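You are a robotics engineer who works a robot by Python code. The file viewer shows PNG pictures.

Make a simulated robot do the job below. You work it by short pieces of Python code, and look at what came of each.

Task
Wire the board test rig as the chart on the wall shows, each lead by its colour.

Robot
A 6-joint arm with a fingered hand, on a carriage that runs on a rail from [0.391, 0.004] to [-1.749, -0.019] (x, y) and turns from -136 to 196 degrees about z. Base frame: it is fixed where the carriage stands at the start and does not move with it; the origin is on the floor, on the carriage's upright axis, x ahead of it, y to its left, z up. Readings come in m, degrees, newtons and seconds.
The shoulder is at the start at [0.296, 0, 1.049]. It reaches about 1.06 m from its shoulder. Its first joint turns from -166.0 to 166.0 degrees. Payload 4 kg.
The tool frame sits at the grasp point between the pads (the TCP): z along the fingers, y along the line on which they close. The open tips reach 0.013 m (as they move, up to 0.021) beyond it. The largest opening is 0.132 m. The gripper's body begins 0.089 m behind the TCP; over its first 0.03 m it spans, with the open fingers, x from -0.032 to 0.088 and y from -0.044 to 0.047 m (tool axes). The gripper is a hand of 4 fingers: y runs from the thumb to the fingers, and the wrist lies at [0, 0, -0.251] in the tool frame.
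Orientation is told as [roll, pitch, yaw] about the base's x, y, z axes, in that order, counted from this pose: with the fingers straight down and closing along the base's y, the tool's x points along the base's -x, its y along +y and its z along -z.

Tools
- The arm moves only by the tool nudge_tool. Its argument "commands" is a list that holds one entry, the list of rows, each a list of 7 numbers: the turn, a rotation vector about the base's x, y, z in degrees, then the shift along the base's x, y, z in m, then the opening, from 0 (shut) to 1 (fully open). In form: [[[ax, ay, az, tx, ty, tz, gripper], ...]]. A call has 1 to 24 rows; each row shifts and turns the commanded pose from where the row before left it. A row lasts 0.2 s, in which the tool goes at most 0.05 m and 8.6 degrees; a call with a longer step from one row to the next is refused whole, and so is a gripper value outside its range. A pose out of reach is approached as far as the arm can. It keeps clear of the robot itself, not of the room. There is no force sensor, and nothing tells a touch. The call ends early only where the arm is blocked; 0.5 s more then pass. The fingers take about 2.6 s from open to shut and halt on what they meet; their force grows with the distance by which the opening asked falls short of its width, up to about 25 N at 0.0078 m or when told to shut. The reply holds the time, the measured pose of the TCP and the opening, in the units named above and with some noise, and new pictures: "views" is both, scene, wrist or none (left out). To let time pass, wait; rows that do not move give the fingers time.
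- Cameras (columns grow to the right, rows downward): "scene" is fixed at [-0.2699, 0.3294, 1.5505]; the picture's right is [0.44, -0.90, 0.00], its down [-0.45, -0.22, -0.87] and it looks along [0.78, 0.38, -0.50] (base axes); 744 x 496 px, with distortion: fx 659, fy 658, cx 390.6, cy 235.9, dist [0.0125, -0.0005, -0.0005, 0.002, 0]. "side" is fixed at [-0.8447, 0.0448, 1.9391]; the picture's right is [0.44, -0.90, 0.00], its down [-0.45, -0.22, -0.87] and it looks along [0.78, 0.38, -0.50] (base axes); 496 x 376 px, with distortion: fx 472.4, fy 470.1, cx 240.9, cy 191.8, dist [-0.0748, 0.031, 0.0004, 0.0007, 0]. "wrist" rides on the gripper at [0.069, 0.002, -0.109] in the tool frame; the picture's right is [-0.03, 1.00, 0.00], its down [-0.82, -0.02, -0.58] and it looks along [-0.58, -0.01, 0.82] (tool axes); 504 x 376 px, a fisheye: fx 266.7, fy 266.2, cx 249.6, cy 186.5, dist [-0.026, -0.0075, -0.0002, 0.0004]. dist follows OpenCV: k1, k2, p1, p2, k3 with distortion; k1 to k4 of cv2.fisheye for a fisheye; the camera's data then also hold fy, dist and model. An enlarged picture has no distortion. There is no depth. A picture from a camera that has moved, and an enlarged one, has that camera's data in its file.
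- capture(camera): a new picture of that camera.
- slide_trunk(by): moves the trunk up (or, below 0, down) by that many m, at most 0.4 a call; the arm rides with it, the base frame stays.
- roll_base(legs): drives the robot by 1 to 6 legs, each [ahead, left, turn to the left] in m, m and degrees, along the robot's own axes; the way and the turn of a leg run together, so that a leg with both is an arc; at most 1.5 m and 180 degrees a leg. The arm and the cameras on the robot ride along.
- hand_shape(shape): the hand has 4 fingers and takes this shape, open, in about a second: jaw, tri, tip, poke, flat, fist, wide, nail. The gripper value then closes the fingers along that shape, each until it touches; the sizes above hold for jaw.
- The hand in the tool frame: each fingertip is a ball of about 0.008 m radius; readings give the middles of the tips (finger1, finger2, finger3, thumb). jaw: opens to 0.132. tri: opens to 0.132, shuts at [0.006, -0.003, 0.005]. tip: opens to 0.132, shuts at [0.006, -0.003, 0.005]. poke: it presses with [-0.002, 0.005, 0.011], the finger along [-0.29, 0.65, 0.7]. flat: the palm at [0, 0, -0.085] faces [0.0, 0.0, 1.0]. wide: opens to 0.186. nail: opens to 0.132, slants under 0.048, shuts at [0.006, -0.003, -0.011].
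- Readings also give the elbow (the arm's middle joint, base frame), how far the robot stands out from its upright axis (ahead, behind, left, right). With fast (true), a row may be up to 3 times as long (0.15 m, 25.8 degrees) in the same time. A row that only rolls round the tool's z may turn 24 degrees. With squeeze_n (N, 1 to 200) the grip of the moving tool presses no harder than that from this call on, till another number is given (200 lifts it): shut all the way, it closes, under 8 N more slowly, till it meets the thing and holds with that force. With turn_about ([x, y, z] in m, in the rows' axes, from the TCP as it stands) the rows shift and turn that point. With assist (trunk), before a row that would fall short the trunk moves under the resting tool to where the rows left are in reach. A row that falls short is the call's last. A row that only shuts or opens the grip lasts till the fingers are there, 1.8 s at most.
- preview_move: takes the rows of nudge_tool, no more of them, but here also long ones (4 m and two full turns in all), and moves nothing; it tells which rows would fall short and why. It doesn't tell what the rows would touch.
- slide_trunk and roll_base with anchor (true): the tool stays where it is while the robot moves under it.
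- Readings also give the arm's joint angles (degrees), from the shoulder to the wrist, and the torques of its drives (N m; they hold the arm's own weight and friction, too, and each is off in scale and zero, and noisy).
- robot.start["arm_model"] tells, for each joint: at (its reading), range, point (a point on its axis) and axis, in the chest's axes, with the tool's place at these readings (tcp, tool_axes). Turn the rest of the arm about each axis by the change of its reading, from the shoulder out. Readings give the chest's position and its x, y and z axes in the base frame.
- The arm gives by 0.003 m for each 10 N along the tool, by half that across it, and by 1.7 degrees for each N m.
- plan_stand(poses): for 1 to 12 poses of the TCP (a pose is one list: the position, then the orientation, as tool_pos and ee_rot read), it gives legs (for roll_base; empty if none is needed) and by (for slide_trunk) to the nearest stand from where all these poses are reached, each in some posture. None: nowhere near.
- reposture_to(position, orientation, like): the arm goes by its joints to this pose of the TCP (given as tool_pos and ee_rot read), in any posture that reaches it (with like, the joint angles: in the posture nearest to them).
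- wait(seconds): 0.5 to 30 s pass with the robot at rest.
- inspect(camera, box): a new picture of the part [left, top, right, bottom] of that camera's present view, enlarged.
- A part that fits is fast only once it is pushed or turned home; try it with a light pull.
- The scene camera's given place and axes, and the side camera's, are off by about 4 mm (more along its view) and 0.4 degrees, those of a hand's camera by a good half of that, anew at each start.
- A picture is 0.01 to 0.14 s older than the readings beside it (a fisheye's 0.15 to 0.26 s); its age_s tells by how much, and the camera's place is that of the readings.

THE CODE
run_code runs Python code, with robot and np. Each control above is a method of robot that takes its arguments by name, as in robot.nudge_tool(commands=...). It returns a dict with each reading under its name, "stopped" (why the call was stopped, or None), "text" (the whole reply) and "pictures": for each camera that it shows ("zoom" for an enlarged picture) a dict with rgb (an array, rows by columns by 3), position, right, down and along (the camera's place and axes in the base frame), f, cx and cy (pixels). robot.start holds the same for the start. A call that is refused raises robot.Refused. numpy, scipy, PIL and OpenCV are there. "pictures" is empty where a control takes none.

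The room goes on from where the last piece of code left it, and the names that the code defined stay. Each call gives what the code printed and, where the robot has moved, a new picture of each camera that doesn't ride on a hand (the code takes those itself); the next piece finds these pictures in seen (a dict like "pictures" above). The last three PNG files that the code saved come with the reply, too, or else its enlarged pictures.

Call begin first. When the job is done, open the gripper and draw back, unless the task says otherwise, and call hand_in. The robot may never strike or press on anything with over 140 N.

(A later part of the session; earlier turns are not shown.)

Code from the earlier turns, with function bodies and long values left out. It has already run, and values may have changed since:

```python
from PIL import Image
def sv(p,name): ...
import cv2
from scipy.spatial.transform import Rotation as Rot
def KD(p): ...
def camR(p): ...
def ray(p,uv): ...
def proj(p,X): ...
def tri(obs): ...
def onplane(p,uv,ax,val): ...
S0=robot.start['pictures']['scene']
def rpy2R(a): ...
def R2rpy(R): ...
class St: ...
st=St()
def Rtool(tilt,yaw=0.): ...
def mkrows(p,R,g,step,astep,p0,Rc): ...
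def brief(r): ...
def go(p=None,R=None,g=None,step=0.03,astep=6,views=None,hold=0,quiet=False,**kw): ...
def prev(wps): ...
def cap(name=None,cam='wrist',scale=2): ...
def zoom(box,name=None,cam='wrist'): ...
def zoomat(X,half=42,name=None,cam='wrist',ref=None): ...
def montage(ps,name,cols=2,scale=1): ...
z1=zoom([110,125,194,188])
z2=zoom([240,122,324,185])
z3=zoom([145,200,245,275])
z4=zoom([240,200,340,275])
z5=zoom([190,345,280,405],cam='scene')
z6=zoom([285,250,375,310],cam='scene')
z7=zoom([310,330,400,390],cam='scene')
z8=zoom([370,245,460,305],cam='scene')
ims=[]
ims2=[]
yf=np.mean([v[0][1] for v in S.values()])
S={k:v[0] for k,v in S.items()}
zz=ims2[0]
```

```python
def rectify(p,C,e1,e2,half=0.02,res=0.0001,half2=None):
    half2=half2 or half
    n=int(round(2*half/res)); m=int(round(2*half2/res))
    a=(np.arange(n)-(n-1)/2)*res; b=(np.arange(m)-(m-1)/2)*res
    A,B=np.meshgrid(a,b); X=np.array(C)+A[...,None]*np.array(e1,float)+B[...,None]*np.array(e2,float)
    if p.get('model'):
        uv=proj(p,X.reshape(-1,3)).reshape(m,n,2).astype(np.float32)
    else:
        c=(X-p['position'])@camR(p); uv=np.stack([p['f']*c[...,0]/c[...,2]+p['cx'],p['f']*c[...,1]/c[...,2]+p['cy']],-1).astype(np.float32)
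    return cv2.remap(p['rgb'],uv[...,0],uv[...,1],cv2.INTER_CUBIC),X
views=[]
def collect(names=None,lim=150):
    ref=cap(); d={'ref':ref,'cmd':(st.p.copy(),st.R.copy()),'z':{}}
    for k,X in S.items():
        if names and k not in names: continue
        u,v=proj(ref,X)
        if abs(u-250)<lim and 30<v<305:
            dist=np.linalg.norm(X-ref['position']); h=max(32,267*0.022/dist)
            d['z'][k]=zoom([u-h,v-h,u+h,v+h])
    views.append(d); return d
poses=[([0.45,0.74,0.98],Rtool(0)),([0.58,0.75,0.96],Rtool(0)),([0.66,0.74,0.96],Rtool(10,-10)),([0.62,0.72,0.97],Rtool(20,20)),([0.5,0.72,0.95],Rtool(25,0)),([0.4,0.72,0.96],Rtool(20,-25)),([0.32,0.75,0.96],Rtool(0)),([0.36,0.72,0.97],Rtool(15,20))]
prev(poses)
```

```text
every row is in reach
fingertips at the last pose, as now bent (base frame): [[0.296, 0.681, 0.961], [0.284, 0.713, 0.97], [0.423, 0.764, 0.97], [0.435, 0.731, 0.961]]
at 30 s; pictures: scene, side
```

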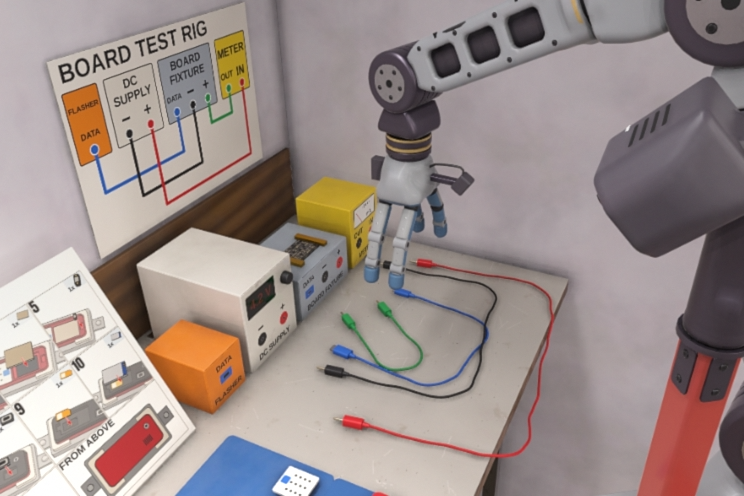

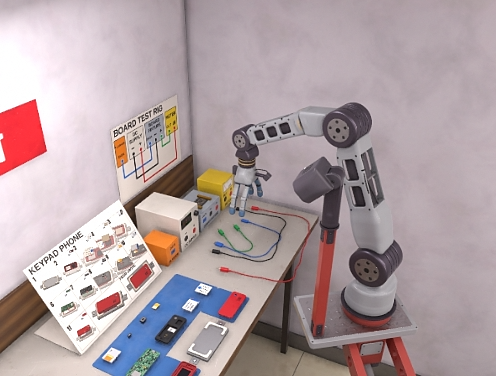

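```python
collect()
for p_,R_ in poses:
    go(p_,R_); d=collect(); print(list(d['z']))
montage([v['ref'] for v in views],'a.png',cols=3)
```

```text
t 31.7 pos [0.4494, 0.7431, 0.9821] err [-0.6  3.1  2.1] rot [0.0, 0.0, 90.0] w 0.1311 tq [0.94, -20.72, -0.7, -8.95, 0.1, -0.11, -0.16] 
['fixD', 'fix-', 'fix+', 'sup+', 'sup-']
t 33.5 pos [0.5787, 0.7514, 0.9622] err [-1.3  1.4  2.2] rot [0.1, -0.1, 90.1] w 0.1311 tq [0.86, -23.58, -0.77, -9.16, -0.04, -0.17, -0.09] 
['fixD', 'fix-', 'fix+', 'mOUT', 'mIN']
t 35.1 pos [0.6599, 0.7408, 0.9634] err [-0.1  0.8  3.4] rot [0.2, -10.2, 79.9] w 0.1311 tq [0.62, -23.68, -0.65, -9.22, -0.01, -0.34, -0.09] 
['fix-', 'fix+', 'mOUT', 'mIN']
t 37.2 pos [0.6194, 0.7233, 0.9699] err [-0.6  3.3 -0.1] rot [0.3, -20.0, 110.0] w 0.1311 tq [1.03, -21.13, -0.78, -9.62, 0.34, -0.19, -0.13] 
['fixD', 'fix-', 'fix+', 'sup+', 'sup-', 'mOUT', 'mIN']
t 39.0 pos [0.4999, 0.7223, 0.948] err [-0.1  2.3 -2. ] rot [-0.3, -25.0, 90.1] w 0.1311 tq [0.98, -17.54, -0.72, -8.31, 0.11, -0.36, -0.16] 
['fixD', 'fix-', 'fix+', 'sup+', 'sup-']
t 40.8 pos [0.4015, 0.7214, 0.9615] err [1.5 1.4 1.5] rot [-0.3, -20.1, 65.1] w 0.1311 tq [1.5, -16.54, -0.65, -8.84, -0.01, -0.34, -0.18] 
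['fixD', 'fix-', 'fix+', 'sup+', 'sup-', 'mOUT', 'mIN']
t 43.1 pos [0.3175, 0.753, 0.9626] err [-2.5  3.   2.6] rot [-0.1, 0.0, 89.8] w 0.1311 tq [1.29, -21.42, -0.69, -9.04, 0.1, -0.15, -0.16] 
['sup+', 'sup-', 'flD']
t 45.2 pos [0.3594, 0.7223, 0.9687] err [-0.6  2.3 -1.3] rot [0.0, -15.1, 110.0] w 0.1311 tq [0.84, -17.99, -0.76, -9.1, 0.02, -0.3, -0.09] 
['sup+', 'sup-', 'flD']
at 46 s; pictures: scene, side, a.png
```

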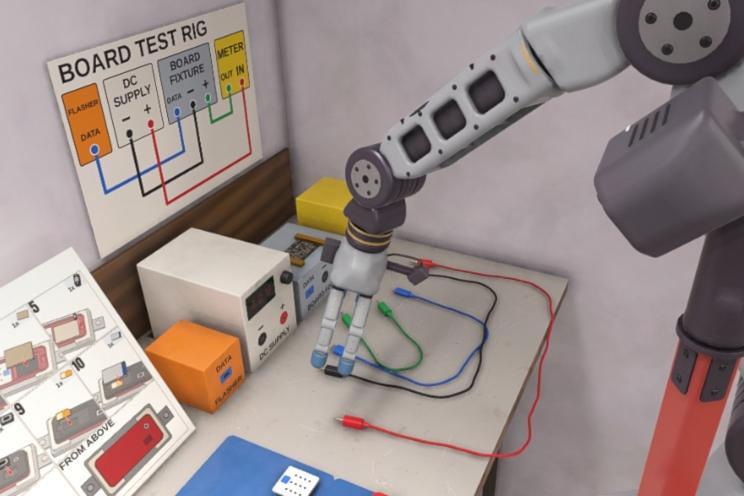

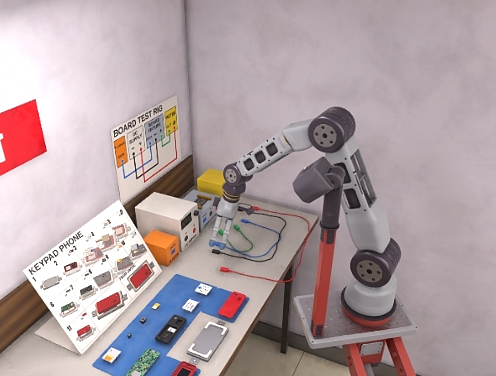

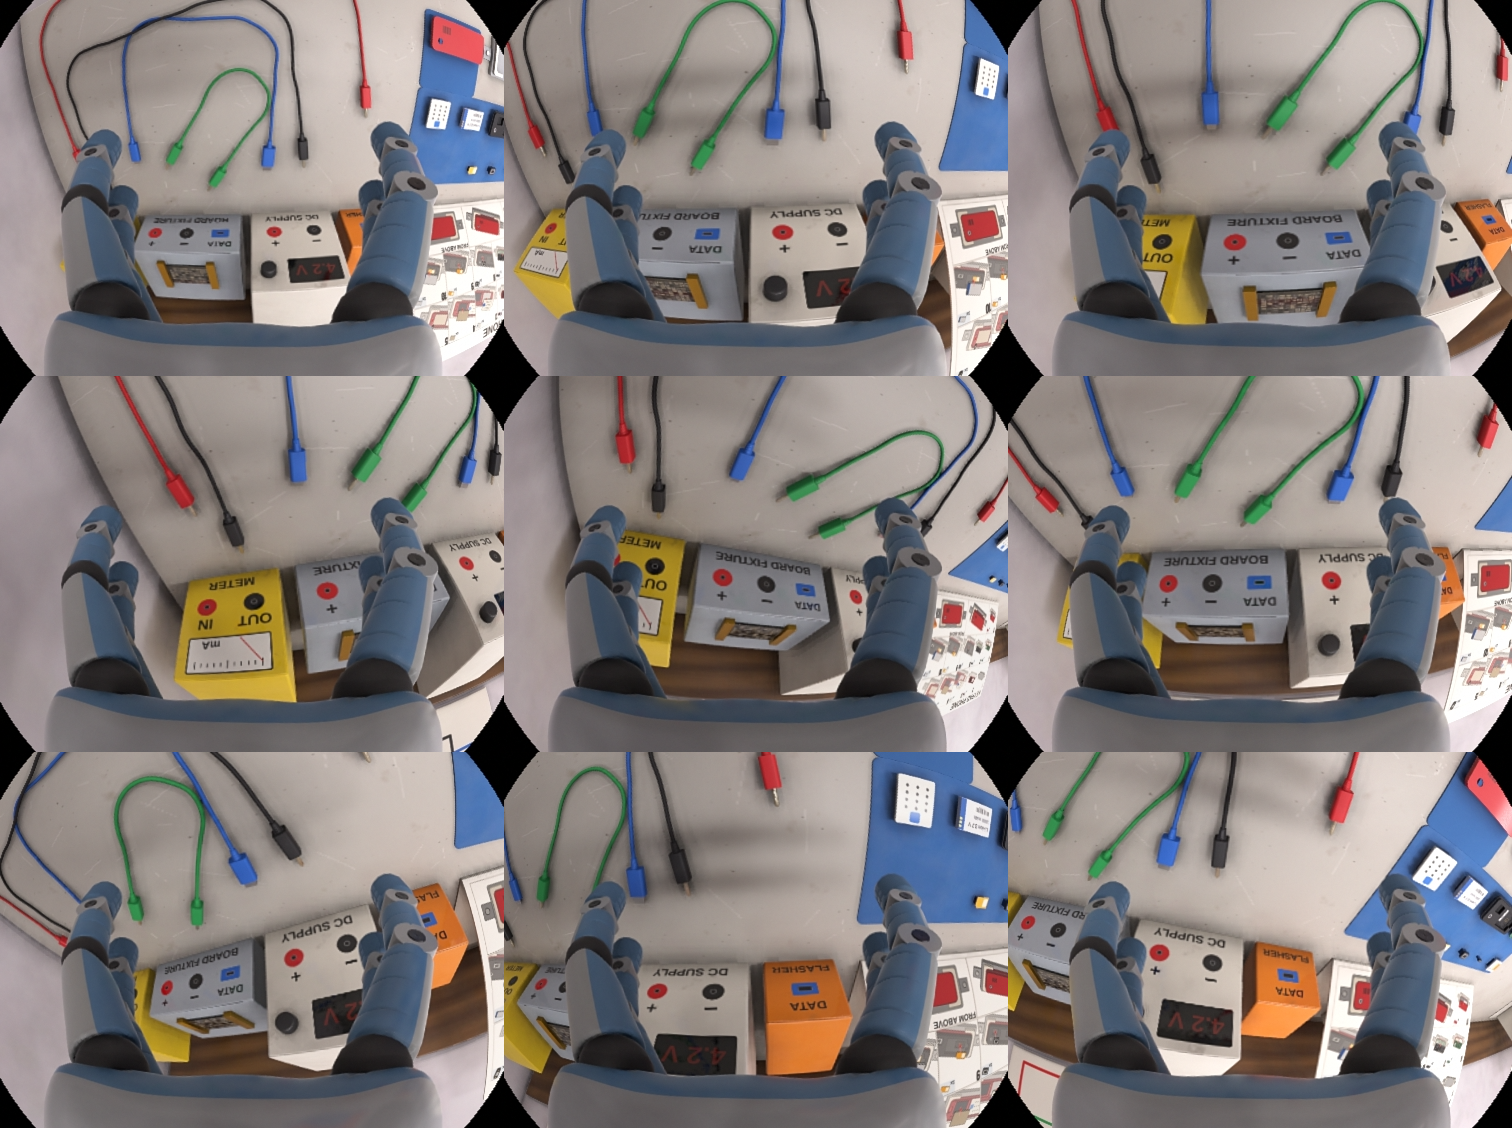

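```python
go([0.45,0.6,1.08],Rtool(0))
SC=cap(cam='scene'); SD=cap(cam='side')
scz={k:zoomat(X,half=50,cam='scene',ref=SC) for k,X in S.items()}
sdz={k:zoomat(X,half=40,cam='side',ref=SD) for k,X in S.items()}
ex=np.array([1.,0,0]);ey=np.array([0,1.,0]);ez=np.array([0,0,1.])
def detect(p,k,C=None):
    C=S[k] if C is None else C
    im,X=rectify(p,C,ex,-ez,half=0.022,res=0.0002)
    f=cv2.GaussianBlur(im,(0,0),1).astype(float)
    n=im.shape[0]
    bg=np.median(f.reshape(-1,3)[im.reshape(-1,3).sum(1)>0],0)
    dist=np.linalg.norm(f-bg,axis=2)
    yy,xx=np.mgrid[:n,:n]
    # search by ring template
    if k.endswith('D'):
        feat=(f[...,2]-f[...,0])/(f.sum(2)+1); m=feat>0.17
    elif k in('fix+','sup+','mIN'):
        feat=(f[...,0]-f[...,1])/(f.sum(2)+1); m=feat>0.25
    else:
        m=(f.max(2)<0.5*(bg.max()+55))&(im.sum(2)>0)
    cs,_=cv2.findContours(m.astype(np.uint8),cv2.RETR_EXTERNAL,cv2.CHAIN_APPROX_NONE)
    best=None
    for c in cs:
        a=cv2.contourArea(c)
        if a<3500: continue
        M=cv2.moments(c); cx,cy=M['m10']/M['m00'],M['m01']/M['m00']; x,y,w,h=cv2.boundingRect(c)
        fill=a/(w*h)
        ok=(fill>0.85 and 90<w<150 and 55<h<110) if k.endswith('D') else (0.72<fill<0.83 and 85<w<125 and abs(w-h)<9)
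        if ok and x>0 and y>0 and x+w<n and y+h<n: best=(cx,cy,w,h)
    vis=im.copy()
    if best is None: return None,vis
    cv2.drawMarker(vis,(int(round(best[0])),int(round(best[1]))),(0,255,0),cv2.MARKER_CROSS,12,1)
    P=np.array(C)+(best[0]-(n-1)/2)*0.0002*ex-(best[1]-(n-1)/2)*0.0002*ez
    return proj(p,P),vis
obs=[];vs=[]
for i,v in enumerate(views):
    for k,p in v['z'].items():
        uv,vis=detect(p,k); cv2.putText(vis,f'{i}{k}',(2,14),0,0.5,(255,255,255),1); vs.append(vis)
        if uv is not None: obs.append(('wrist',i,k,p,uv))
for cam,D in (('scene',scz),('side',sdz)):
    for k,p in D.items():
        uv,vis=detect(p,k); cv2.putText(vis,f'{cam}{k}',(2,14),0,0.5,(255,255,255),1); vs.append(vis)
        if uv is not None: obs.append((cam,-1,k,p,uv))
montage(vs,'a.png',cols=9,scale=0.8); print(len(obs),len(vs))
```

```text
t 47.7 pos [0.4521, 0.6014, 1.0807] err [2.1 1.4 0.7] rot [0.1, 0.2, 89.7] w 0.1311 tq [0.9, -12.7, -0.72, -9.49, 0.07, -0.11, -0.13] 
40 62
at 49 s; pictures: scene, side, a.png
```

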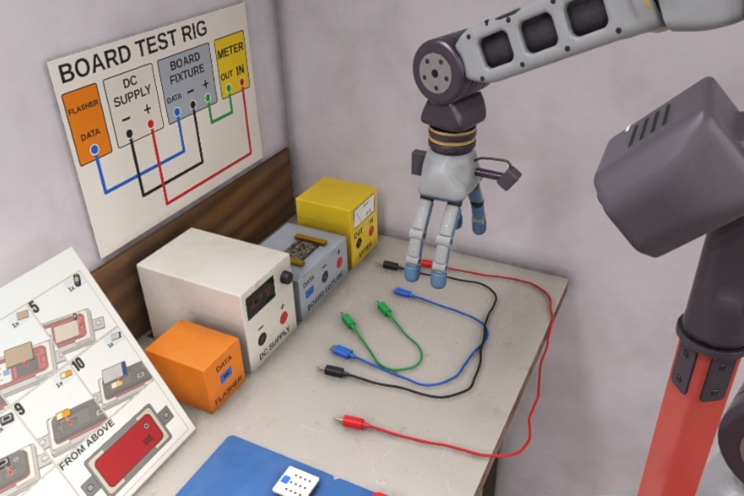

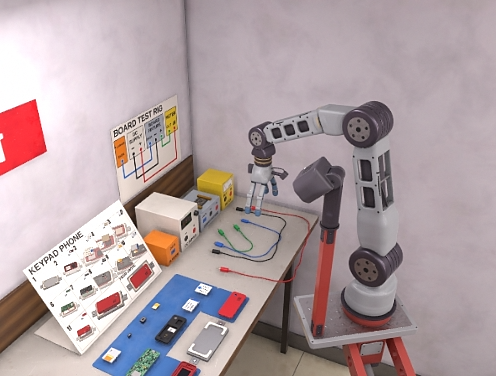

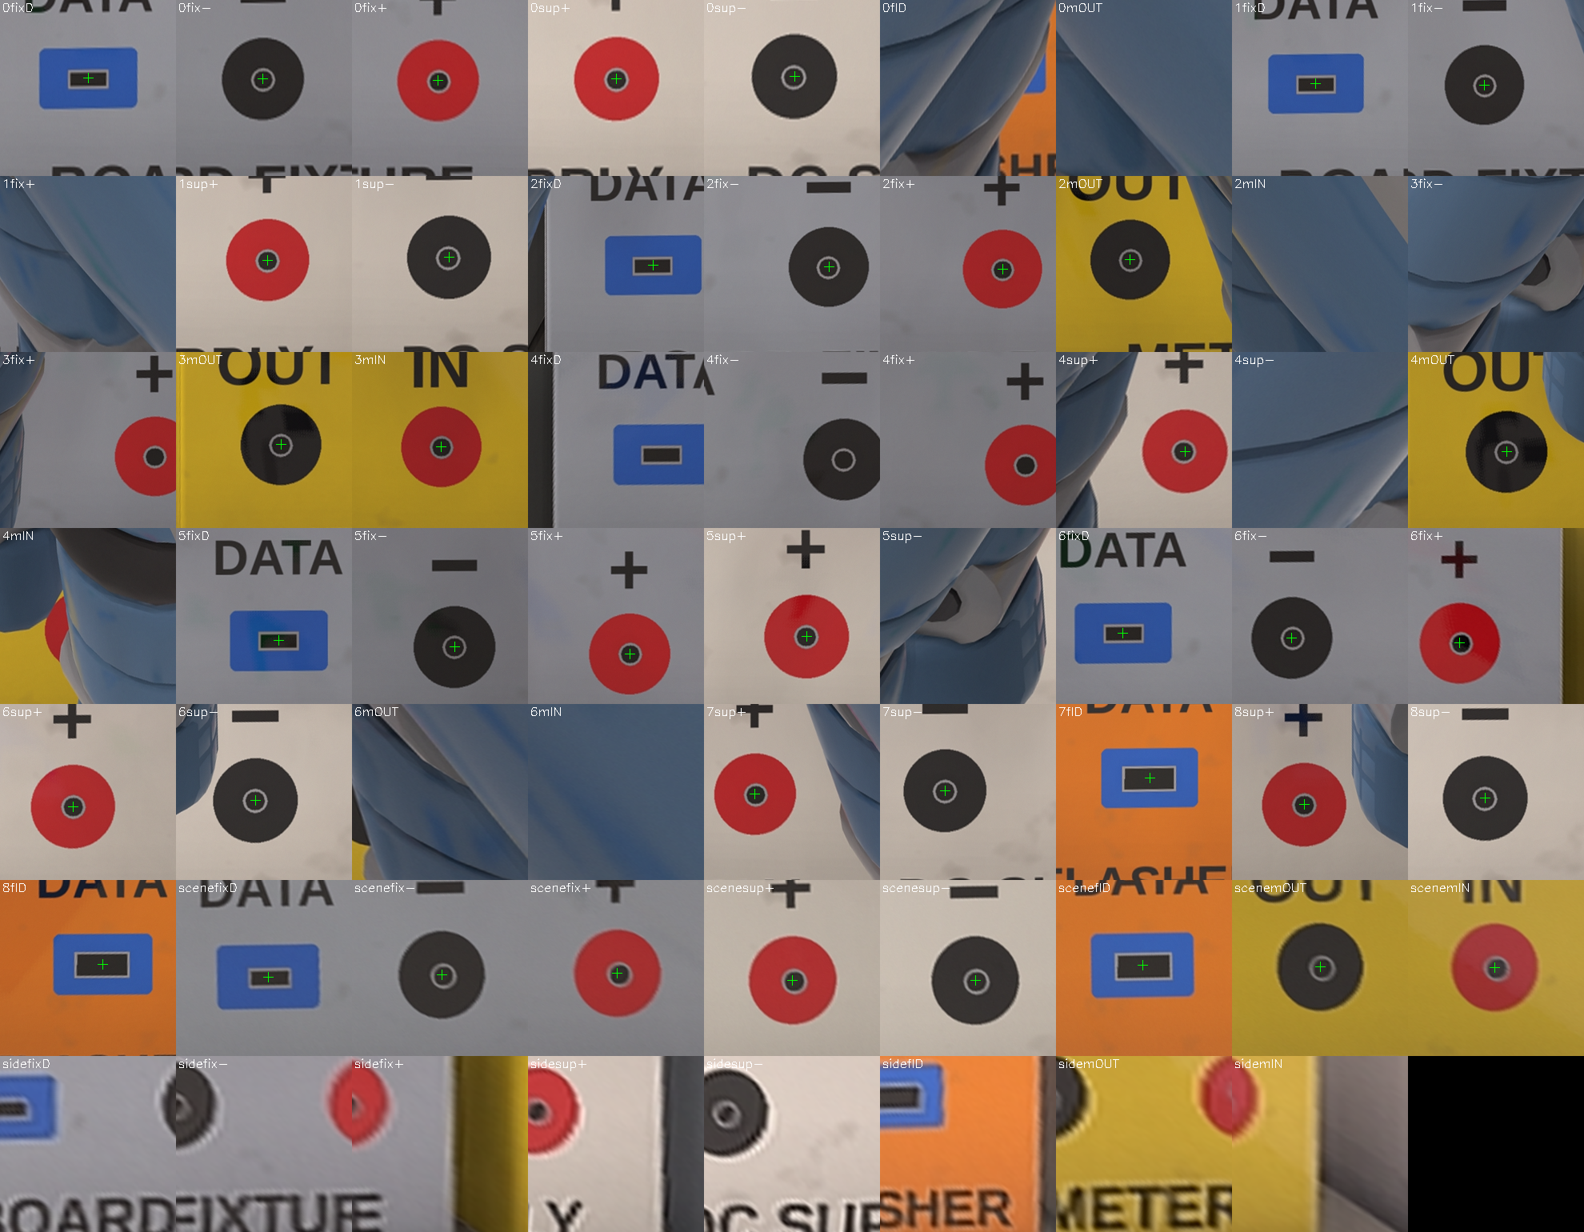

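```python
from scipy.optimize import least_squares
names=list(S)
def corr(p,c):
    R=camR(p); q=dict(p); q['position']=np.array(p['position'])+R@c[:3]
    R2=R@Rot.from_rotvec(c[3:6]).as_matrix(); q['right'],q['down'],q['along']=R2.T; return q
def solve(obs,pri=True):
    def res(x):
        C={'wrist':x[:6],'scene':x[6:12],'side':x[12:18]}; P=x[18:].reshape(-1,3); out=[]
        for cam,i,k,p,uv in obs:
            q=corr(p,C[cam]); X=P[names.index(k)]; d=np.linalg.norm(X-q['position'])
            out+=list((proj(q,X)-uv)/p['f']*d/(0.0002 if cam!='side' else 0.0006))
        out+=list(x[:3]/0.0025)+list(x[3:6]/np.radians(0.25))+list(x[6:9]/[0.004,0.004,0.008])+list(x[9:12]/np.radians(0.4))+list(x[12:15]/[0.004,0.004,0.008])+list(x[15:18]/np.radians(0.4))
        return np.array(out)
    x0=np.r_[np.zeros(18),np.concatenate([S[k] for k in names])]
    s=least_squares(res,x0,x_scale=0.001,loss='soft_l1',f_scale=2); return s
s=solve(obs); x=s.x
sd=np.sqrt(np.diag(np.linalg.inv(s.jac.T@s.jac)))
print('wrist',x[:3]*1000,np.degrees(x[3:6]),sd[:3]*1000,np.degrees(sd[3:6])); print('scene',x[6:9]*1000,np.degrees(x[9:12]))
for k,P,e in zip(names,x[18:].reshape(-1,3),sd[18:].reshape(-1,3)): print(k,P,e*1000)
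for o,e in zip(obs,s.fun[:2*len(obs)].reshape(-1,2)): print(o[:3],np.round(e*0.2,2))
```

```text
wrist [ 0.2125  0.0166 -2.248 ] [ 0.5287 -0.134  -0.0166] [0.4372 0.466  0.3073] [0.0451 0.0508 0.0339]
scene [-1.9701  0.7369 -0.5873] [-0.2764 -0.3398  0.1228]
fixD [0.5015 0.8704 0.8931] [0.3632 0.2877 0.4484]
fix- [0.5534 0.8709 0.8932] [0.3771 0.2966 0.4621]
fix+ [0.6053 0.8714 0.8933] [0.403  0.3251 0.4737]
sup+ [0.4214 0.8698 0.8928] [0.3384 0.2596 0.4336]
sup- [0.3615 0.8692 0.8926] [0.335  0.3413 0.4613]
flD [0.2716 0.8683 0.8923] [0.3787 0.4281 0.5353]
mOUT [0.6815 0.8715 0.8942] [0.3724 0.4395 0.5286]
mIN [0.7341 0.8724 0.8939] [0.4704 0.5928 0.6222]
('wrist', 0, 'fixD') [ 0.06 -0.05]
('wrist', 0, 'fix-') [ 0.06 -0.13]
('wrist', 0, 'fix+') [ 0.17 -0.16]
('wrist', 0, 'sup+') [0.   0.02]
('wrist', 0, 'sup-') [-0.04  0.1 ]
('wrist', 1, 'fixD') [ 0.11 -0.16]
('wrist', 1, 'fix-') [ 0.08 -0.13]
('wrist', 1, 'sup+') [ 0.26 -0.14]
('wrist', 1, 'sup-') [ 0.3  -0.12]
('wrist', 2, 'fixD') [-0.5  0.1]
('wrist', 2, 'fix-') [-0.45  0.11]
('wrist', 2, 'fix+') [-0.45  0.03]
('wrist', 2, 'mOUT') [-0.04  0.14]
('wrist', 3, 'mOUT') [ 0.88 -0.03]
('wrist', 3, 'mIN') [-0.    0.03]
('wrist', 4, 'sup+') [-0.4  -0.06]
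('wrist', 4, 'mOUT') [-0.27 -0.21]
('wrist', 5, 'fixD') [0.58 0.02]
('wrist', 5, 'fix-') [ 0.43 -0.  ]
('wrist', 5, 'fix+') [ 0.27 -0.03]
('wrist', 5, 'sup+') [ 0.7  -0.03]
('wrist', 6, 'fixD') [-0.1   0.11]
('wrist', 6, 'fix-') [-0.11  0.2 ]
('wrist', 6, 'fix+') [-0.15  0.25]
('wrist', 6, 'sup+') [-0.11 -0.08]
('wrist', 6, 'sup-') [-0.23 -0.15]
('wrist', 7, 'sup+') [-0.43  0.26]
('wrist', 7, 'sup-') [-0.11  0.2 ]
('wrist', 7, 'flD') [0.15 0.09]
('wrist', 8, 'sup+') [ 0.09 -0.05]
('wrist', 8, 'sup-') [ 0.02 -0.01]
('wrist', 8, 'flD') [-0.12 -0.05]
('scene', -1, 'fixD') [ 0.03 -0.08]
('scene', -1, 'fix-') [-0.01 -0.03]
('scene', -1, 'fix+') [-0.05  0.06]
('scene', -1, 'sup+') [-0.03 -0.03]
('scene', -1, 'sup-') [-0.08  0.02]
('scene', -1, 'flD') [0.08 0.03]
('scene', -1, 'mOUT') [ 0.05 -0.01]
('scene', -1, 'mIN') [0.01 0.03]
at 49 s; pictures: none, as the robot has not moved
```

```python
CAL={'wrist':x[:6].copy(),'scene':x[6:12].copy(),'side':np.zeros(6)}
S={k:P.copy() for k,P in zip(names,x[18:].reshape(-1,3))}
obs=[]
for i,v in enumerate(views):
    for k,p in v['z'].items():
        uv,vis=detect(corr(p,CAL['wrist']),k)
        if uv is not None: obs.append(('wrist',i,k,p,uv))
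for k,p in scz.items():
    uv,vis=detect(corr(p,CAL['scene']),k)
    if uv is not None: obs.append(('scene',-1,k,p,uv))
for k,p in sdz.items():
    uv,vis=detect(p,k,C=S[k]+[-0.008,0,0.005])
    if uv is not None: obs.append(('side',-1,k,p,uv))
def solve2(obs):
    nv=len(views)
    def res(x):
        C={'wrist':x[:6],'scene':x[6:12],'side':x[12:18]}; P=x[18:42].reshape(-1,3); V=x[42:].reshape(-1,6); out=[]
        for cam,i,k,p,uv in obs:
            q=corr(p,C[cam]+(V[i] if i>=0 else 0)); X=P[names.index(k)]; d=np.linalg.norm(X-q['position'])
            out+=list((proj(q,X)-uv)/p['f']*d/(0.00008 if cam!='side' else 0.0004))
        out+=list(x[:3]/0.0025)+list(x[3:6]/np.radians(0.3))+list(x[6:9]/[0.004,0.004,0.008])+list(x[9:12]/np.radians(0.4))+list(x[12:15]/[0.004,0.004,0.008])+list(x[15:18]/np.radians(0.4))
        out+=list((V/np.r_[[0.0003]*3,[np.radians(0.06)]*3]).ravel())
        out+=list((P[:,2]-P[:,2].mean())/0.0002)
        return np.array(out)
    x0=np.r_[CAL['wrist'],CAL['scene'],np.zeros(6),np.concatenate([S[k] for k in names]),np.zeros(6*nv)]
    return least_squares(res,x0,x_scale=0.001,loss='soft_l1',f_scale=2)
s=solve2(obs); x=s.x
sd=np.sqrt(np.diag(np.linalg.inv(s.jac.T@s.jac)))
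print(len(obs),'wrist',x[:3]*1000,np.degrees(x[3:6]),sd[:3]*1000,np.degrees(sd[3:6])); print('scene',x[6:9]*1000,np.degrees(x[9:12])); print('side',x[12:15]*1000,np.degrees(x[15:18]))
for k,P,e in zip(names,x[18:42].reshape(-1,3),sd[18:42].reshape(-1,3)): print(k,P,e*1000)
print('rms',np.sqrt((s.fun[:2*len(obs)]**2).mean())*0.08)
print(x[42:].reshape(-1,6)*[1000,1000,1000,57.3,57.3,57.3])
# tool pose implied by the camera readings
mt=[]
for v in views:
    p=v['ref']; pc,Rc=v['cmd']; print((Rc.T@(p['position']-pc))*1000, Rc.T@p['along'], Rc.T@p['right'])
```

```text
52 wrist [ 0.4288 -0.8504 -2.9143] [ 0.2728 -0.0078 -0.001 ] [0.7542 0.793  0.6769] [0.1033 0.0673 0.0649]
scene [-0.9257 -0.3287  1.3657] [-0.3297 -0.4318  0.1147]
side [0.1515 0.6227 0.6678] [-0.1205  0.0276 -0.0802]
fixD [0.5005 0.8704 0.8938] [0.6939 0.5638 0.7937]
fix- [0.5525 0.8711 0.8938] [0.6947 0.581  0.7939]
fix+ [0.6044 0.8717 0.8938] [0.6893 0.6147 0.7958]
sup+ [0.4205 0.8695 0.8937] [0.6849 0.567  0.7997]
sup- [0.3607 0.8687 0.8938] [0.6866 0.5882 0.7957]
flD [0.2708 0.8677 0.8938] [0.7253 0.6305 0.813 ]
mOUT [0.6815 0.8726 0.8938] [0.6947 0.6934 0.7991]
mIN [0.7334 0.8731 0.8939] [0.7471 0.7628 0.8153]
rms 0.023128425362131375
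[[-0.1021 -0.1127  0.4306  0.0514  0.0024  0.0061]
 [ 0.157  -0.1065 -0.1248  0.0156  0.0257 -0.0338]
 [-0.1602  0.1506  0.3898 -0.0144 -0.0261 -0.0034]
 [ 0.1368 -0.1432 -0.2308  0.0159  0.0244 -0.0379]
 [-0.397  -0.1291 -0.2585  0.0101 -0.0522  0.0417]
 [ 0.357   0.0688 -0.2077 -0.0166  0.0475  0.0198]
 [-0.0836  0.0191  0.2937  0.0119 -0.0122  0.0218]
 [ 0.0522  0.0321 -0.764  -0.0238 -0.0142 -0.0169]
 [ 0.0314  0.2163  0.2974 -0.0382  0.0039  0.0023]]
[  67.9   -0.1 -111.1] [-0.5808 -0.0156  0.8139] [-0.0261  0.9997  0.0006]
[  67.1    3.1 -110.3] [-0.5785 -0.0153  0.8155] [-0.0263  0.9997  0.0001]
[  69.1    2.8 -111.4] [-0.579  -0.0159  0.8152] [-0.0266  0.9997  0.0006]
[  68.663     1.7152 -111.7205] [-0.5788 -0.0162  0.8153] [-0.0281  0.9996 -0.0002]
[  67.5496    1.6444 -108.8689] [-0.5783 -0.0132  0.8158] [-0.0273  0.9996 -0.0032]
[  68.521     0.4    -107.4229] [-0.5769 -0.0131  0.8167] [-0.0203  0.9998  0.0016]
[  68.5269    0.906  -109.7567] [-0.5794 -0.0161  0.8149] [-0.0226  0.9998  0.0036]
[  67.2    3.9 -110.5] [-0.5786 -0.0171  0.8155] [-0.03    0.9995 -0.0004]
[  69.6966    2.4546 -109.3653] [-0.5782 -0.0158  0.8157] [-0.0272  0.9996  0.0001]
at 49 s; pictures: none, as the robot has not moved
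```

```python
CAL={'wrist':x[:6].copy(),'scene':x[6:12].copy(),'side':x[12:18].copy()}
S={k:P.copy() for k,P in zip(names,x[18:42].reshape(-1,3))}
PA=np.array([S[k] for k in names]); sl=np.polyfit(PA[:,0],PA[:,1],1); print(sl,np.degrees(sl[0]))
YAW0=np.degrees(np.arctan(sl[0])); NS=np.array([-np.sin(np.radians(YAW0)),np.cos(np.radians(YAW0)),0])
def ccap(cam='wrist',name=None,wait=True):
    if wait: robot.wait(seconds=0.5)
    p=corr(robot.capture(camera=cam)['pictures'][cam],CAL[cam])
    if name: Image.fromarray(p['rgb']).resize((p['rgb'].shape[1]*2,p['rgb'].shape[0]*2),Image.BICUBIC).save(name)
    return p
REF={'scene':corr(SC,CAL['scene']),'side':corr(SD,CAL['side'])}
def cz(X,size=0.03,cam='wrist',name=None,ref=None):
    if ref is None: ref=REF[cam] if cam in REF else ccap(cam,wait=False)
    u,v=proj(ref,X); H,W=ref['rgb'].shape[:2]; d=np.linalg.norm(np.array(X)-ref['position'])
    h=ref['f']*size/d
    if cam=='wrist': h=max(h,36); hv=h
    else: h=max(h*W/H,W/12); hv=h*H/W
    u=np.clip(u,h,W-h); v=np.clip(v,hv,H-hv)
    p=corr(zoom([u-h,v-hv,u+h,v+hv],name,cam),CAL[cam]); return p
Z=0.855
PL={k:onplane(REF['scene'],uv,2,Z) for k,uv in dict(redA=(352,422),blkA=(334,371),bluA=(342,351),grnA=(348,320),grnB=(385,309),bluB=(402,292),blkB=(390,265),redB=(424,263)).items()}
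print(PL)
psc={k:cz(X,0.03,'scene') for k,X in PL.items()}
pw={k:[] for k in PL}
go([0.42,0.74,0.96],Rtool(-15)); ref=ccap()
for k in ('blkA','bluA','grnA'): pw[k].append(cz(PL[k],0.028,ref=ref))
go([0.38,0.70,0.93],Rtool(0,-20)); ref=ccap()
for k in ('blkA','bluA','grnA'): pw[k].append(cz(PL[k],0.028,ref=ref))
montage(pw['blkA']+pw['bluA'],'a.png'); montage([psc['blkA'],psc['bluA'],psc['bluB'],psc['redA']],'b.png')
```

```text
[0.0119 0.8645] 0.680860100065487
{'redA': array([0.3032, 0.6784, 0.855 ]), 'blkA': array([0.3829, 0.7546, 0.855 ]), 'bluA': array([0.4292, 0.767 , 0.855 ]), 'grnA': array([0.504 , 0.7982, 0.855 ]), 'grnB': array([0.5597, 0.7553, 0.855 ]), 'bluB': array([0.6191, 0.7505, 0.855 ]), 'blkB': array([0.6906, 0.8103, 0.855 ]), 'redB': array([0.7259, 0.7539, 0.855 ])}
t 50.5 pos [0.4201, 0.7389, 0.9597] err [ 0.1 -1.1 -0.3] rot [0.1, 15.0, 90.0] w 0.1311 tq [0.61, -24.2, -0.78, -8.79, 0.07, 0.16, -0.13] 
t 52.4 pos [0.3802, 0.7004, 0.9304] err [0.2 0.4 0.4] rot [0.0, -0.1, 69.8] w 0.1311 tq [0.81, -19.98, -0.69, -8.16, 0.1, -0.02, -0.14]
at 53 s; pictures: scene, side, a.png, b.png
```

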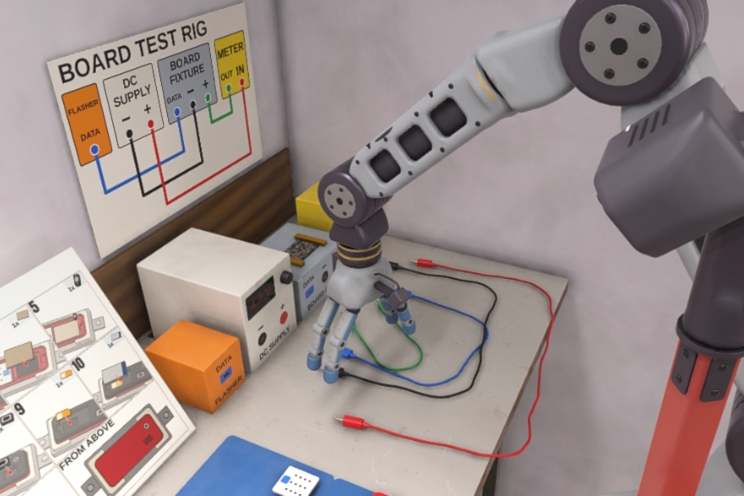

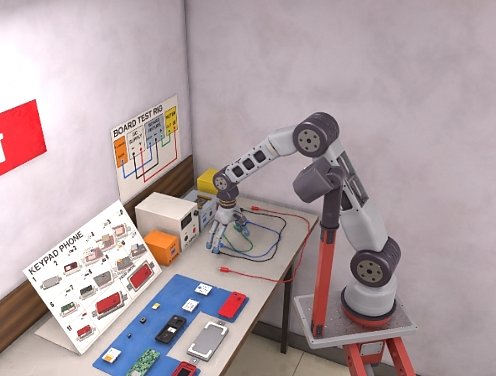

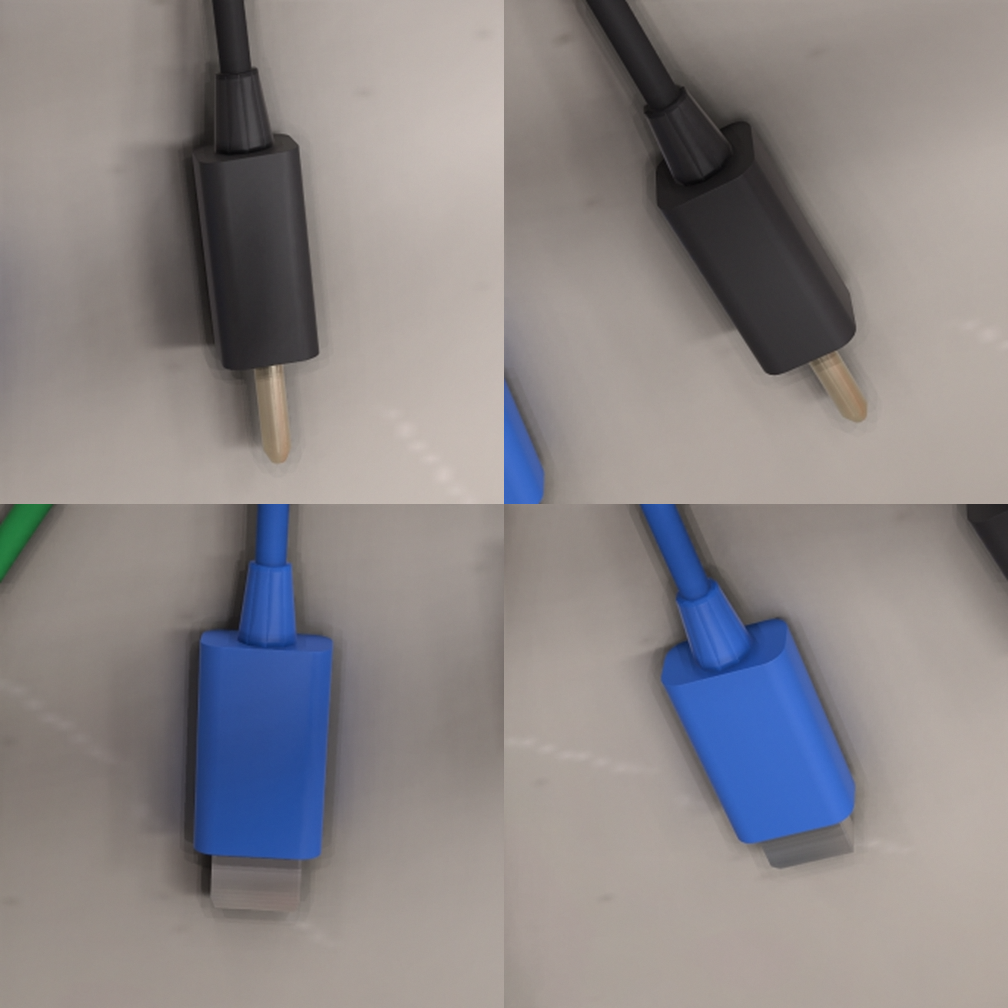

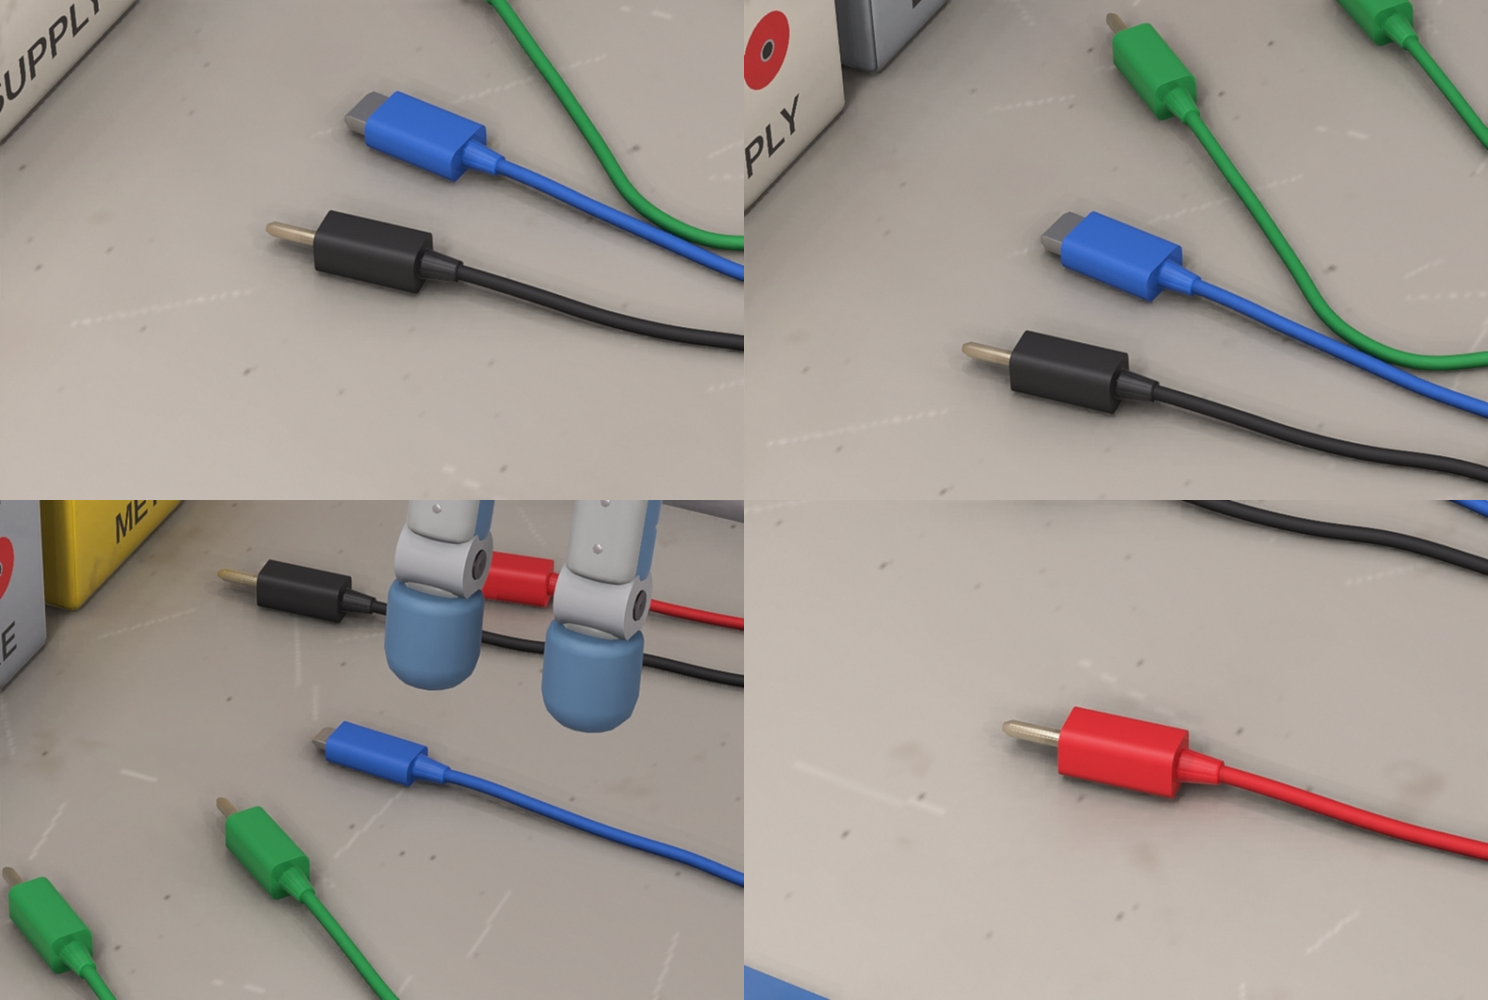

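```python
from scipy.spatial import ConvexHull
from scipy.ndimage import map_coordinates
def rrect(w,h,r,n=4):
    pts=[]
    for sx,sz,a0 in((1,1,0),(-1,1,90),(-1,-1,180),(1,-1,270)):
        for a in np.radians(np.linspace(a0,a0+90,n)): pts.append([sx*(w/2-r)+r*np.cos(a),sz*(h/2-r)+r*np.sin(a)])
    return np.array(pts)
def ring(sec,y): return np.c_[sec[:,0],np.full(len(sec),y),sec[:,1]]
def circ(r): a=np.linspace(0,2*np.pi,16,endpoint=False); return np.c_[r*np.cos(a),r*np.sin(a)]
# plug frame: x lateral, y along pin, z up; origin at centre of the body's front face. mm
DIM={'ban':dict(W=12,H=12,L=26,r=2,pw=4,ph=4,pl=14,b0=3.5,b1=2.5,bl=10),
     'A':dict(W=16,H=9,L=28,r=2,pw=12,ph=4.5,pl=9,b0=3.5,b1=2.5,bl=10),
     'C':dict(W=12,H=7,L=26,r=2,pw=8.3,ph=2.6,pl=6.5,b0=3.2,b1=2.5,bl=10)}
def parts(kind,D):
    sec=rrect(D['W'],D['H'],D['r']); body=np.r_[ring(sec,0),ring(sec,-D['L'])]
    boot=np.r_[ring(circ(D['b0']),-D['L']),ring(circ(D['b1']),-D['L']-D['bl'])]
    if kind=='ban': pin=np.r_[ring(circ(D['pw']/2),0),ring(circ(D['pw']/2),D['pl']-2.5),ring(circ(D['pw']/2*0.4),D['pl'])]
    else:
        sec=rrect(D['pw'],D['ph'],0.3); s2=rrect(D['pw']-1.2,D['ph']-1.2,0.3); pin=np.r_[ring(sec,0),ring(sec,D['pl']-1.5),ring(s2,D['pl'])]
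    return [body/1000,boot/1000,pin/1000]
def pj(p,X):
    c=(X-p['position'])@p['_R']; return np.c_[p['f']*c[:,0]/c[:,2]+p['cx'],p['f']*c[:,1]/c[:,2]+p['cy']]
def colok(col,c):
    r,g,b=c[...,0],c[...,1],c[...,2]
    if col=='red': return (r>1.7*g)&(r>1.5*b)
    if col=='grn': return (g>1.35*r)&(g>1.15*b)
    if col=='blu': return (b>2.0*r)&(b>1.55*g)
    if col=='blk': return (c.max(-1)<105)&(np.abs(b-r)<14)
    if col=='pin': return (r>=b-3)
def samples(p,kind,D,T,R,step=4):
    ps=parts(kind,D); uvs=[pj(p,T+q@R.T) for q in ps]; hs=[ConvexHull(u) for u in uvs]; out=[]
    for i,(u,h) in enumerate(zip(uvs,hs)):
        vs=h.vertices; acc=0
        for a,b in zip(vs,np.roll(vs,-1)):
            e=u[b]-u[a]; l=np.linalg.norm(e)
            if l<1e-6: continue
            n=np.array([e[1],-e[0]])/l
            t=acc
            while t<l:
                q=u[a]+e*t/l
                if 3<q[0]<p['rgb'].shape[1]-4 and 3<q[1]<p['rgb'].shape[0]-4 and all((hs[j].equations[:,:2]@q+hs[j].equations[:,2]).max()>2.5 for j in range(3) if j!=i): out.append((i,a,b,t/l,q,n))
                t+=step
            acc=t-l
    return out,uvs,hs
def fitplug(ps,kind,col,T,R,free=(),D=None,ranges=(1.8,1.0,0.6,0.4,0.3),prior=None,pinw=0.6,verbose=True):
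    D=dict(D or DIM[kind]); T=np.array(T,float); R=R.copy(); T0,R00=T.copy(),R.copy()
    for p in ps:
        p['_R']=camR(p)
        if '_f' not in p: p['_f']=cv2.GaussianBlur(p['rgb'].astype(np.float32),(0,0),0.8)
    for rg in ranges:
        M=[]
        for p in ps:
            mmpx=np.linalg.norm(T-p['position'])/p['f']*1000
            sm,_,_=samples(p,kind,D,T,R,step=max(2.5,0.6/mmpx)); N=max(2.5,rg/mmpx); ts=np.arange(-N-4,N+4.01,0.5); m=[]
            for i,a,b,t,q,n in sm:
                xy=q+ts[:,None]*n; c=np.stack([map_coordinates(p['_f'][...,ch],[xy[:,1],xy[:,0]],order=1,mode='nearest') for ch in range(3)],-1)
                g=np.zeros(len(ts)); g[2:-2]=np.linalg.norm(c[4:]-c[:-4],axis=1)
                ok=colok(col if i<2 else 'pin',c); gin=np.zeros(len(ts),bool); gin[6:]=ok[:-6]
                if i<2:
                    gout=np.zeros(len(ts),bool); gout[:-6]=~ok[6:]; gin&=gout
                    fb=(c[:,2]>c[:,0]+14)&~ok; fo=np.zeros(len(ts),bool); fo[:-7]=fb[7:]
                    if col!='blu': gin&=~fo
                g2=g*gin; g2[:8]=0; g2[-8:]=0; k=int(g2.argmax())
                if g2[k]<(14 if i<2 else 10) or g[k-1]>g[k] or g[k+1]>g[k]: continue
                dk=0.5*(g[k-1]-g[k+1])/(g[k-1]-2*g[k]+g[k+1]-1e-9)
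                m.append((i,a,b,t,*(q+(ts[k]+0.5*dk)*n),*n))
            M.append((np.array(m).reshape(-1,8),mmpx))
        def res(x):
            Dd=dict(D); Dd.update(zip(free,x[6:])); Tn=T+x[:3]/1000; Rn=R@Rot.from_rotvec(x[3:6],degrees=True).as_matrix(); pr=parts(kind,Dd); out=[]
            off=np.cumsum([0]+[len(q) for q in pr]); al=Tn+np.concatenate(pr)@Rn.T
            for p,(m,mmpx) in zip(ps,M):
                if not len(m): continue
                u=pj(p,al); i=m[:,0].astype(int); q=u[off[i]+m[:,1].astype(int)]*(1-m[:,3:4])+u[off[i]+m[:,2].astype(int)]*m[:,3:4]
                out.append(((q-m[:,4:6])*m[:,6:8]).sum(1)*mmpx/0.1*np.where(i==2,pinw,1)*p.get('wt',1))
            out.append((Tn-T0)/0.005); out.append(Rot.from_matrix(R00.T@Rn).as_rotvec(degrees=True)/8)
            if prior: out.append(prior(Tn,Rn))
            out.append((x[6:]-np.array([DIM[kind][f] for f in free]))/1.0)
            return np.concatenate(out)
        s=least_squares(res,np.r_[np.zeros(6),[D[f] for f in free]],loss='soft_l1' if rg>0.7 else 'cauchy',f_scale=1.5)
        T=T+s.x[:3]/1000; R=R@Rot.from_rotvec(s.x[3:6],degrees=True).as_matrix(); D.update(zip(free,s.x[6:]))
    n=sum(len(m) for m,_ in M)
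    if verbose: print('T',T,'yaw,pitch,roll',ypr(R),'n',[len(m) for m,_ in M],'mad',round(np.median(np.abs(s.fun[:n]))*0.1,3),{f:round(float(D[f]),2) for f in free})
    return T,R,D
def ypr(R): return np.round(Rot.from_matrix(R).as_euler('ZXY',degrees=True),2)
def Rypr(y,p=0,r=0): return Rot.from_euler('ZXY',[y,p,r],degrees=True).as_matrix()
def overlay(p,kind,T,R,D=None,pts=(),crop=None):
    D=D or DIM[kind]; p['_R']=camR(p); sm,uvs,hs=samples(p,kind,D,T,R,step=5); im=p['rgb'].copy()
    for i,a,b,t,q,n in sm: cv2.circle(im,(int(round(q[0])),int(round(q[1]))),1,(255,255,0),-1)
    for X in pts:
        q=pj(p,np.array([X]))[0]; cv2.drawMarker(im,(int(round(q[0])),int(round(q[1]))),(0,255,255),cv2.MARKER_CROSS,12,1)
    return im
tip=tri([(pw['blkA'][0],(280,461)),(pw['blkA'][1],(862-504,419)),(psc['blkA'],(267,229))]); print(tip)
bt=tri([(pw['blkA'][0],(237,73)),(pw['blkA'][1],(664-504,97)),(psc['blkA'],(459,270))]); print(bt,np.linalg.norm(tip[0]-bt[0]))
a=tip[0]-bt[0]; R_=Rypr(np.degrees(np.arctan2(-a[0],a[1]))); T_=tip[0]-0.014*R_[:,1]
ps=pw['blkA']+[psc['blkA']]
Tk,Rk,Dk=fitplug(ps,'ban','blk',T_,R_,free=('W','H','L','r','pw','pl','b0','b1','bl'))
bt=tri([(pw['bluA'][0],(268,566-504)),(pw['bluA'][1],(697-504,590-504)),(psc['bluA'],(1196-744,287))]); print(bt)
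tip=tri([(pw['bluA'][0],(255,908-504)),(pw['bluA'][1],(812-504,858-504)),(psc['bluA'],(1056-744,228))]); print(tip)
a=tip[0]-bt[0]; R_=Rypr(np.degrees(np.arctan2(-a[0],a[1]))); T_=bt[0]+0.038*R_[:,1]
ps2=pw['bluA']+[psc['bluA']]
Ta,Ra,Da=fitplug(ps2,'A','blu',T_,R_,free=('W','H','L','r','pw','ph','pl','b0','b1','bl'))
montage([overlay(p,'ban',Tk,Rk,Dk)[:,:504] for p in ps]+[overlay(p,'A',Ta,Ra,Da)[:,:504] for p in ps2],'a.png',cols=3)
```

```text
(array([0.377 , 0.783 , 0.8562]), array([0.0004, 0.0003, 0.0005]))
(array([0.3843, 0.7298, 0.8567]), array([0.0004, 0.0004, 0.0002])) 0.05375002024938109
T [0.3797 0.7672 0.8555] yaw,pitch,roll [ 7.68  0.05 -5.01] n [101, 81, 149] mad 0.044 {'W': 13.28, 'H': 13.87, 'L': 27.68, 'r': 2.81, 'pw': 3.04, 'pl': 16.62, 'b0': 4.35, 'b1': 3.33, 'bl': 8.8}
(array([0.4261, 0.7414, 0.8543]), array([0.0004, 0.0002, 0.0005]))
(array([0.4299, 0.787 , 0.8554]), array([0.001 , 0.0003, 0.0009]))
T [0.4288 0.7782 0.8554] yaw,pitch,roll [-4.68  0.08  2.46] n [151, 168, 130] mad 0.048 {'W': 16.87, 'H': 10.49, 'L': 27.55, 'r': 3.41, 'pw': 12.03, 'ph': 4.56, 'pl': 8.2, 'b0': 3.83, 'b1': 2.66, 'bl': 10.01}
at 53 s; pictures: a.png
```

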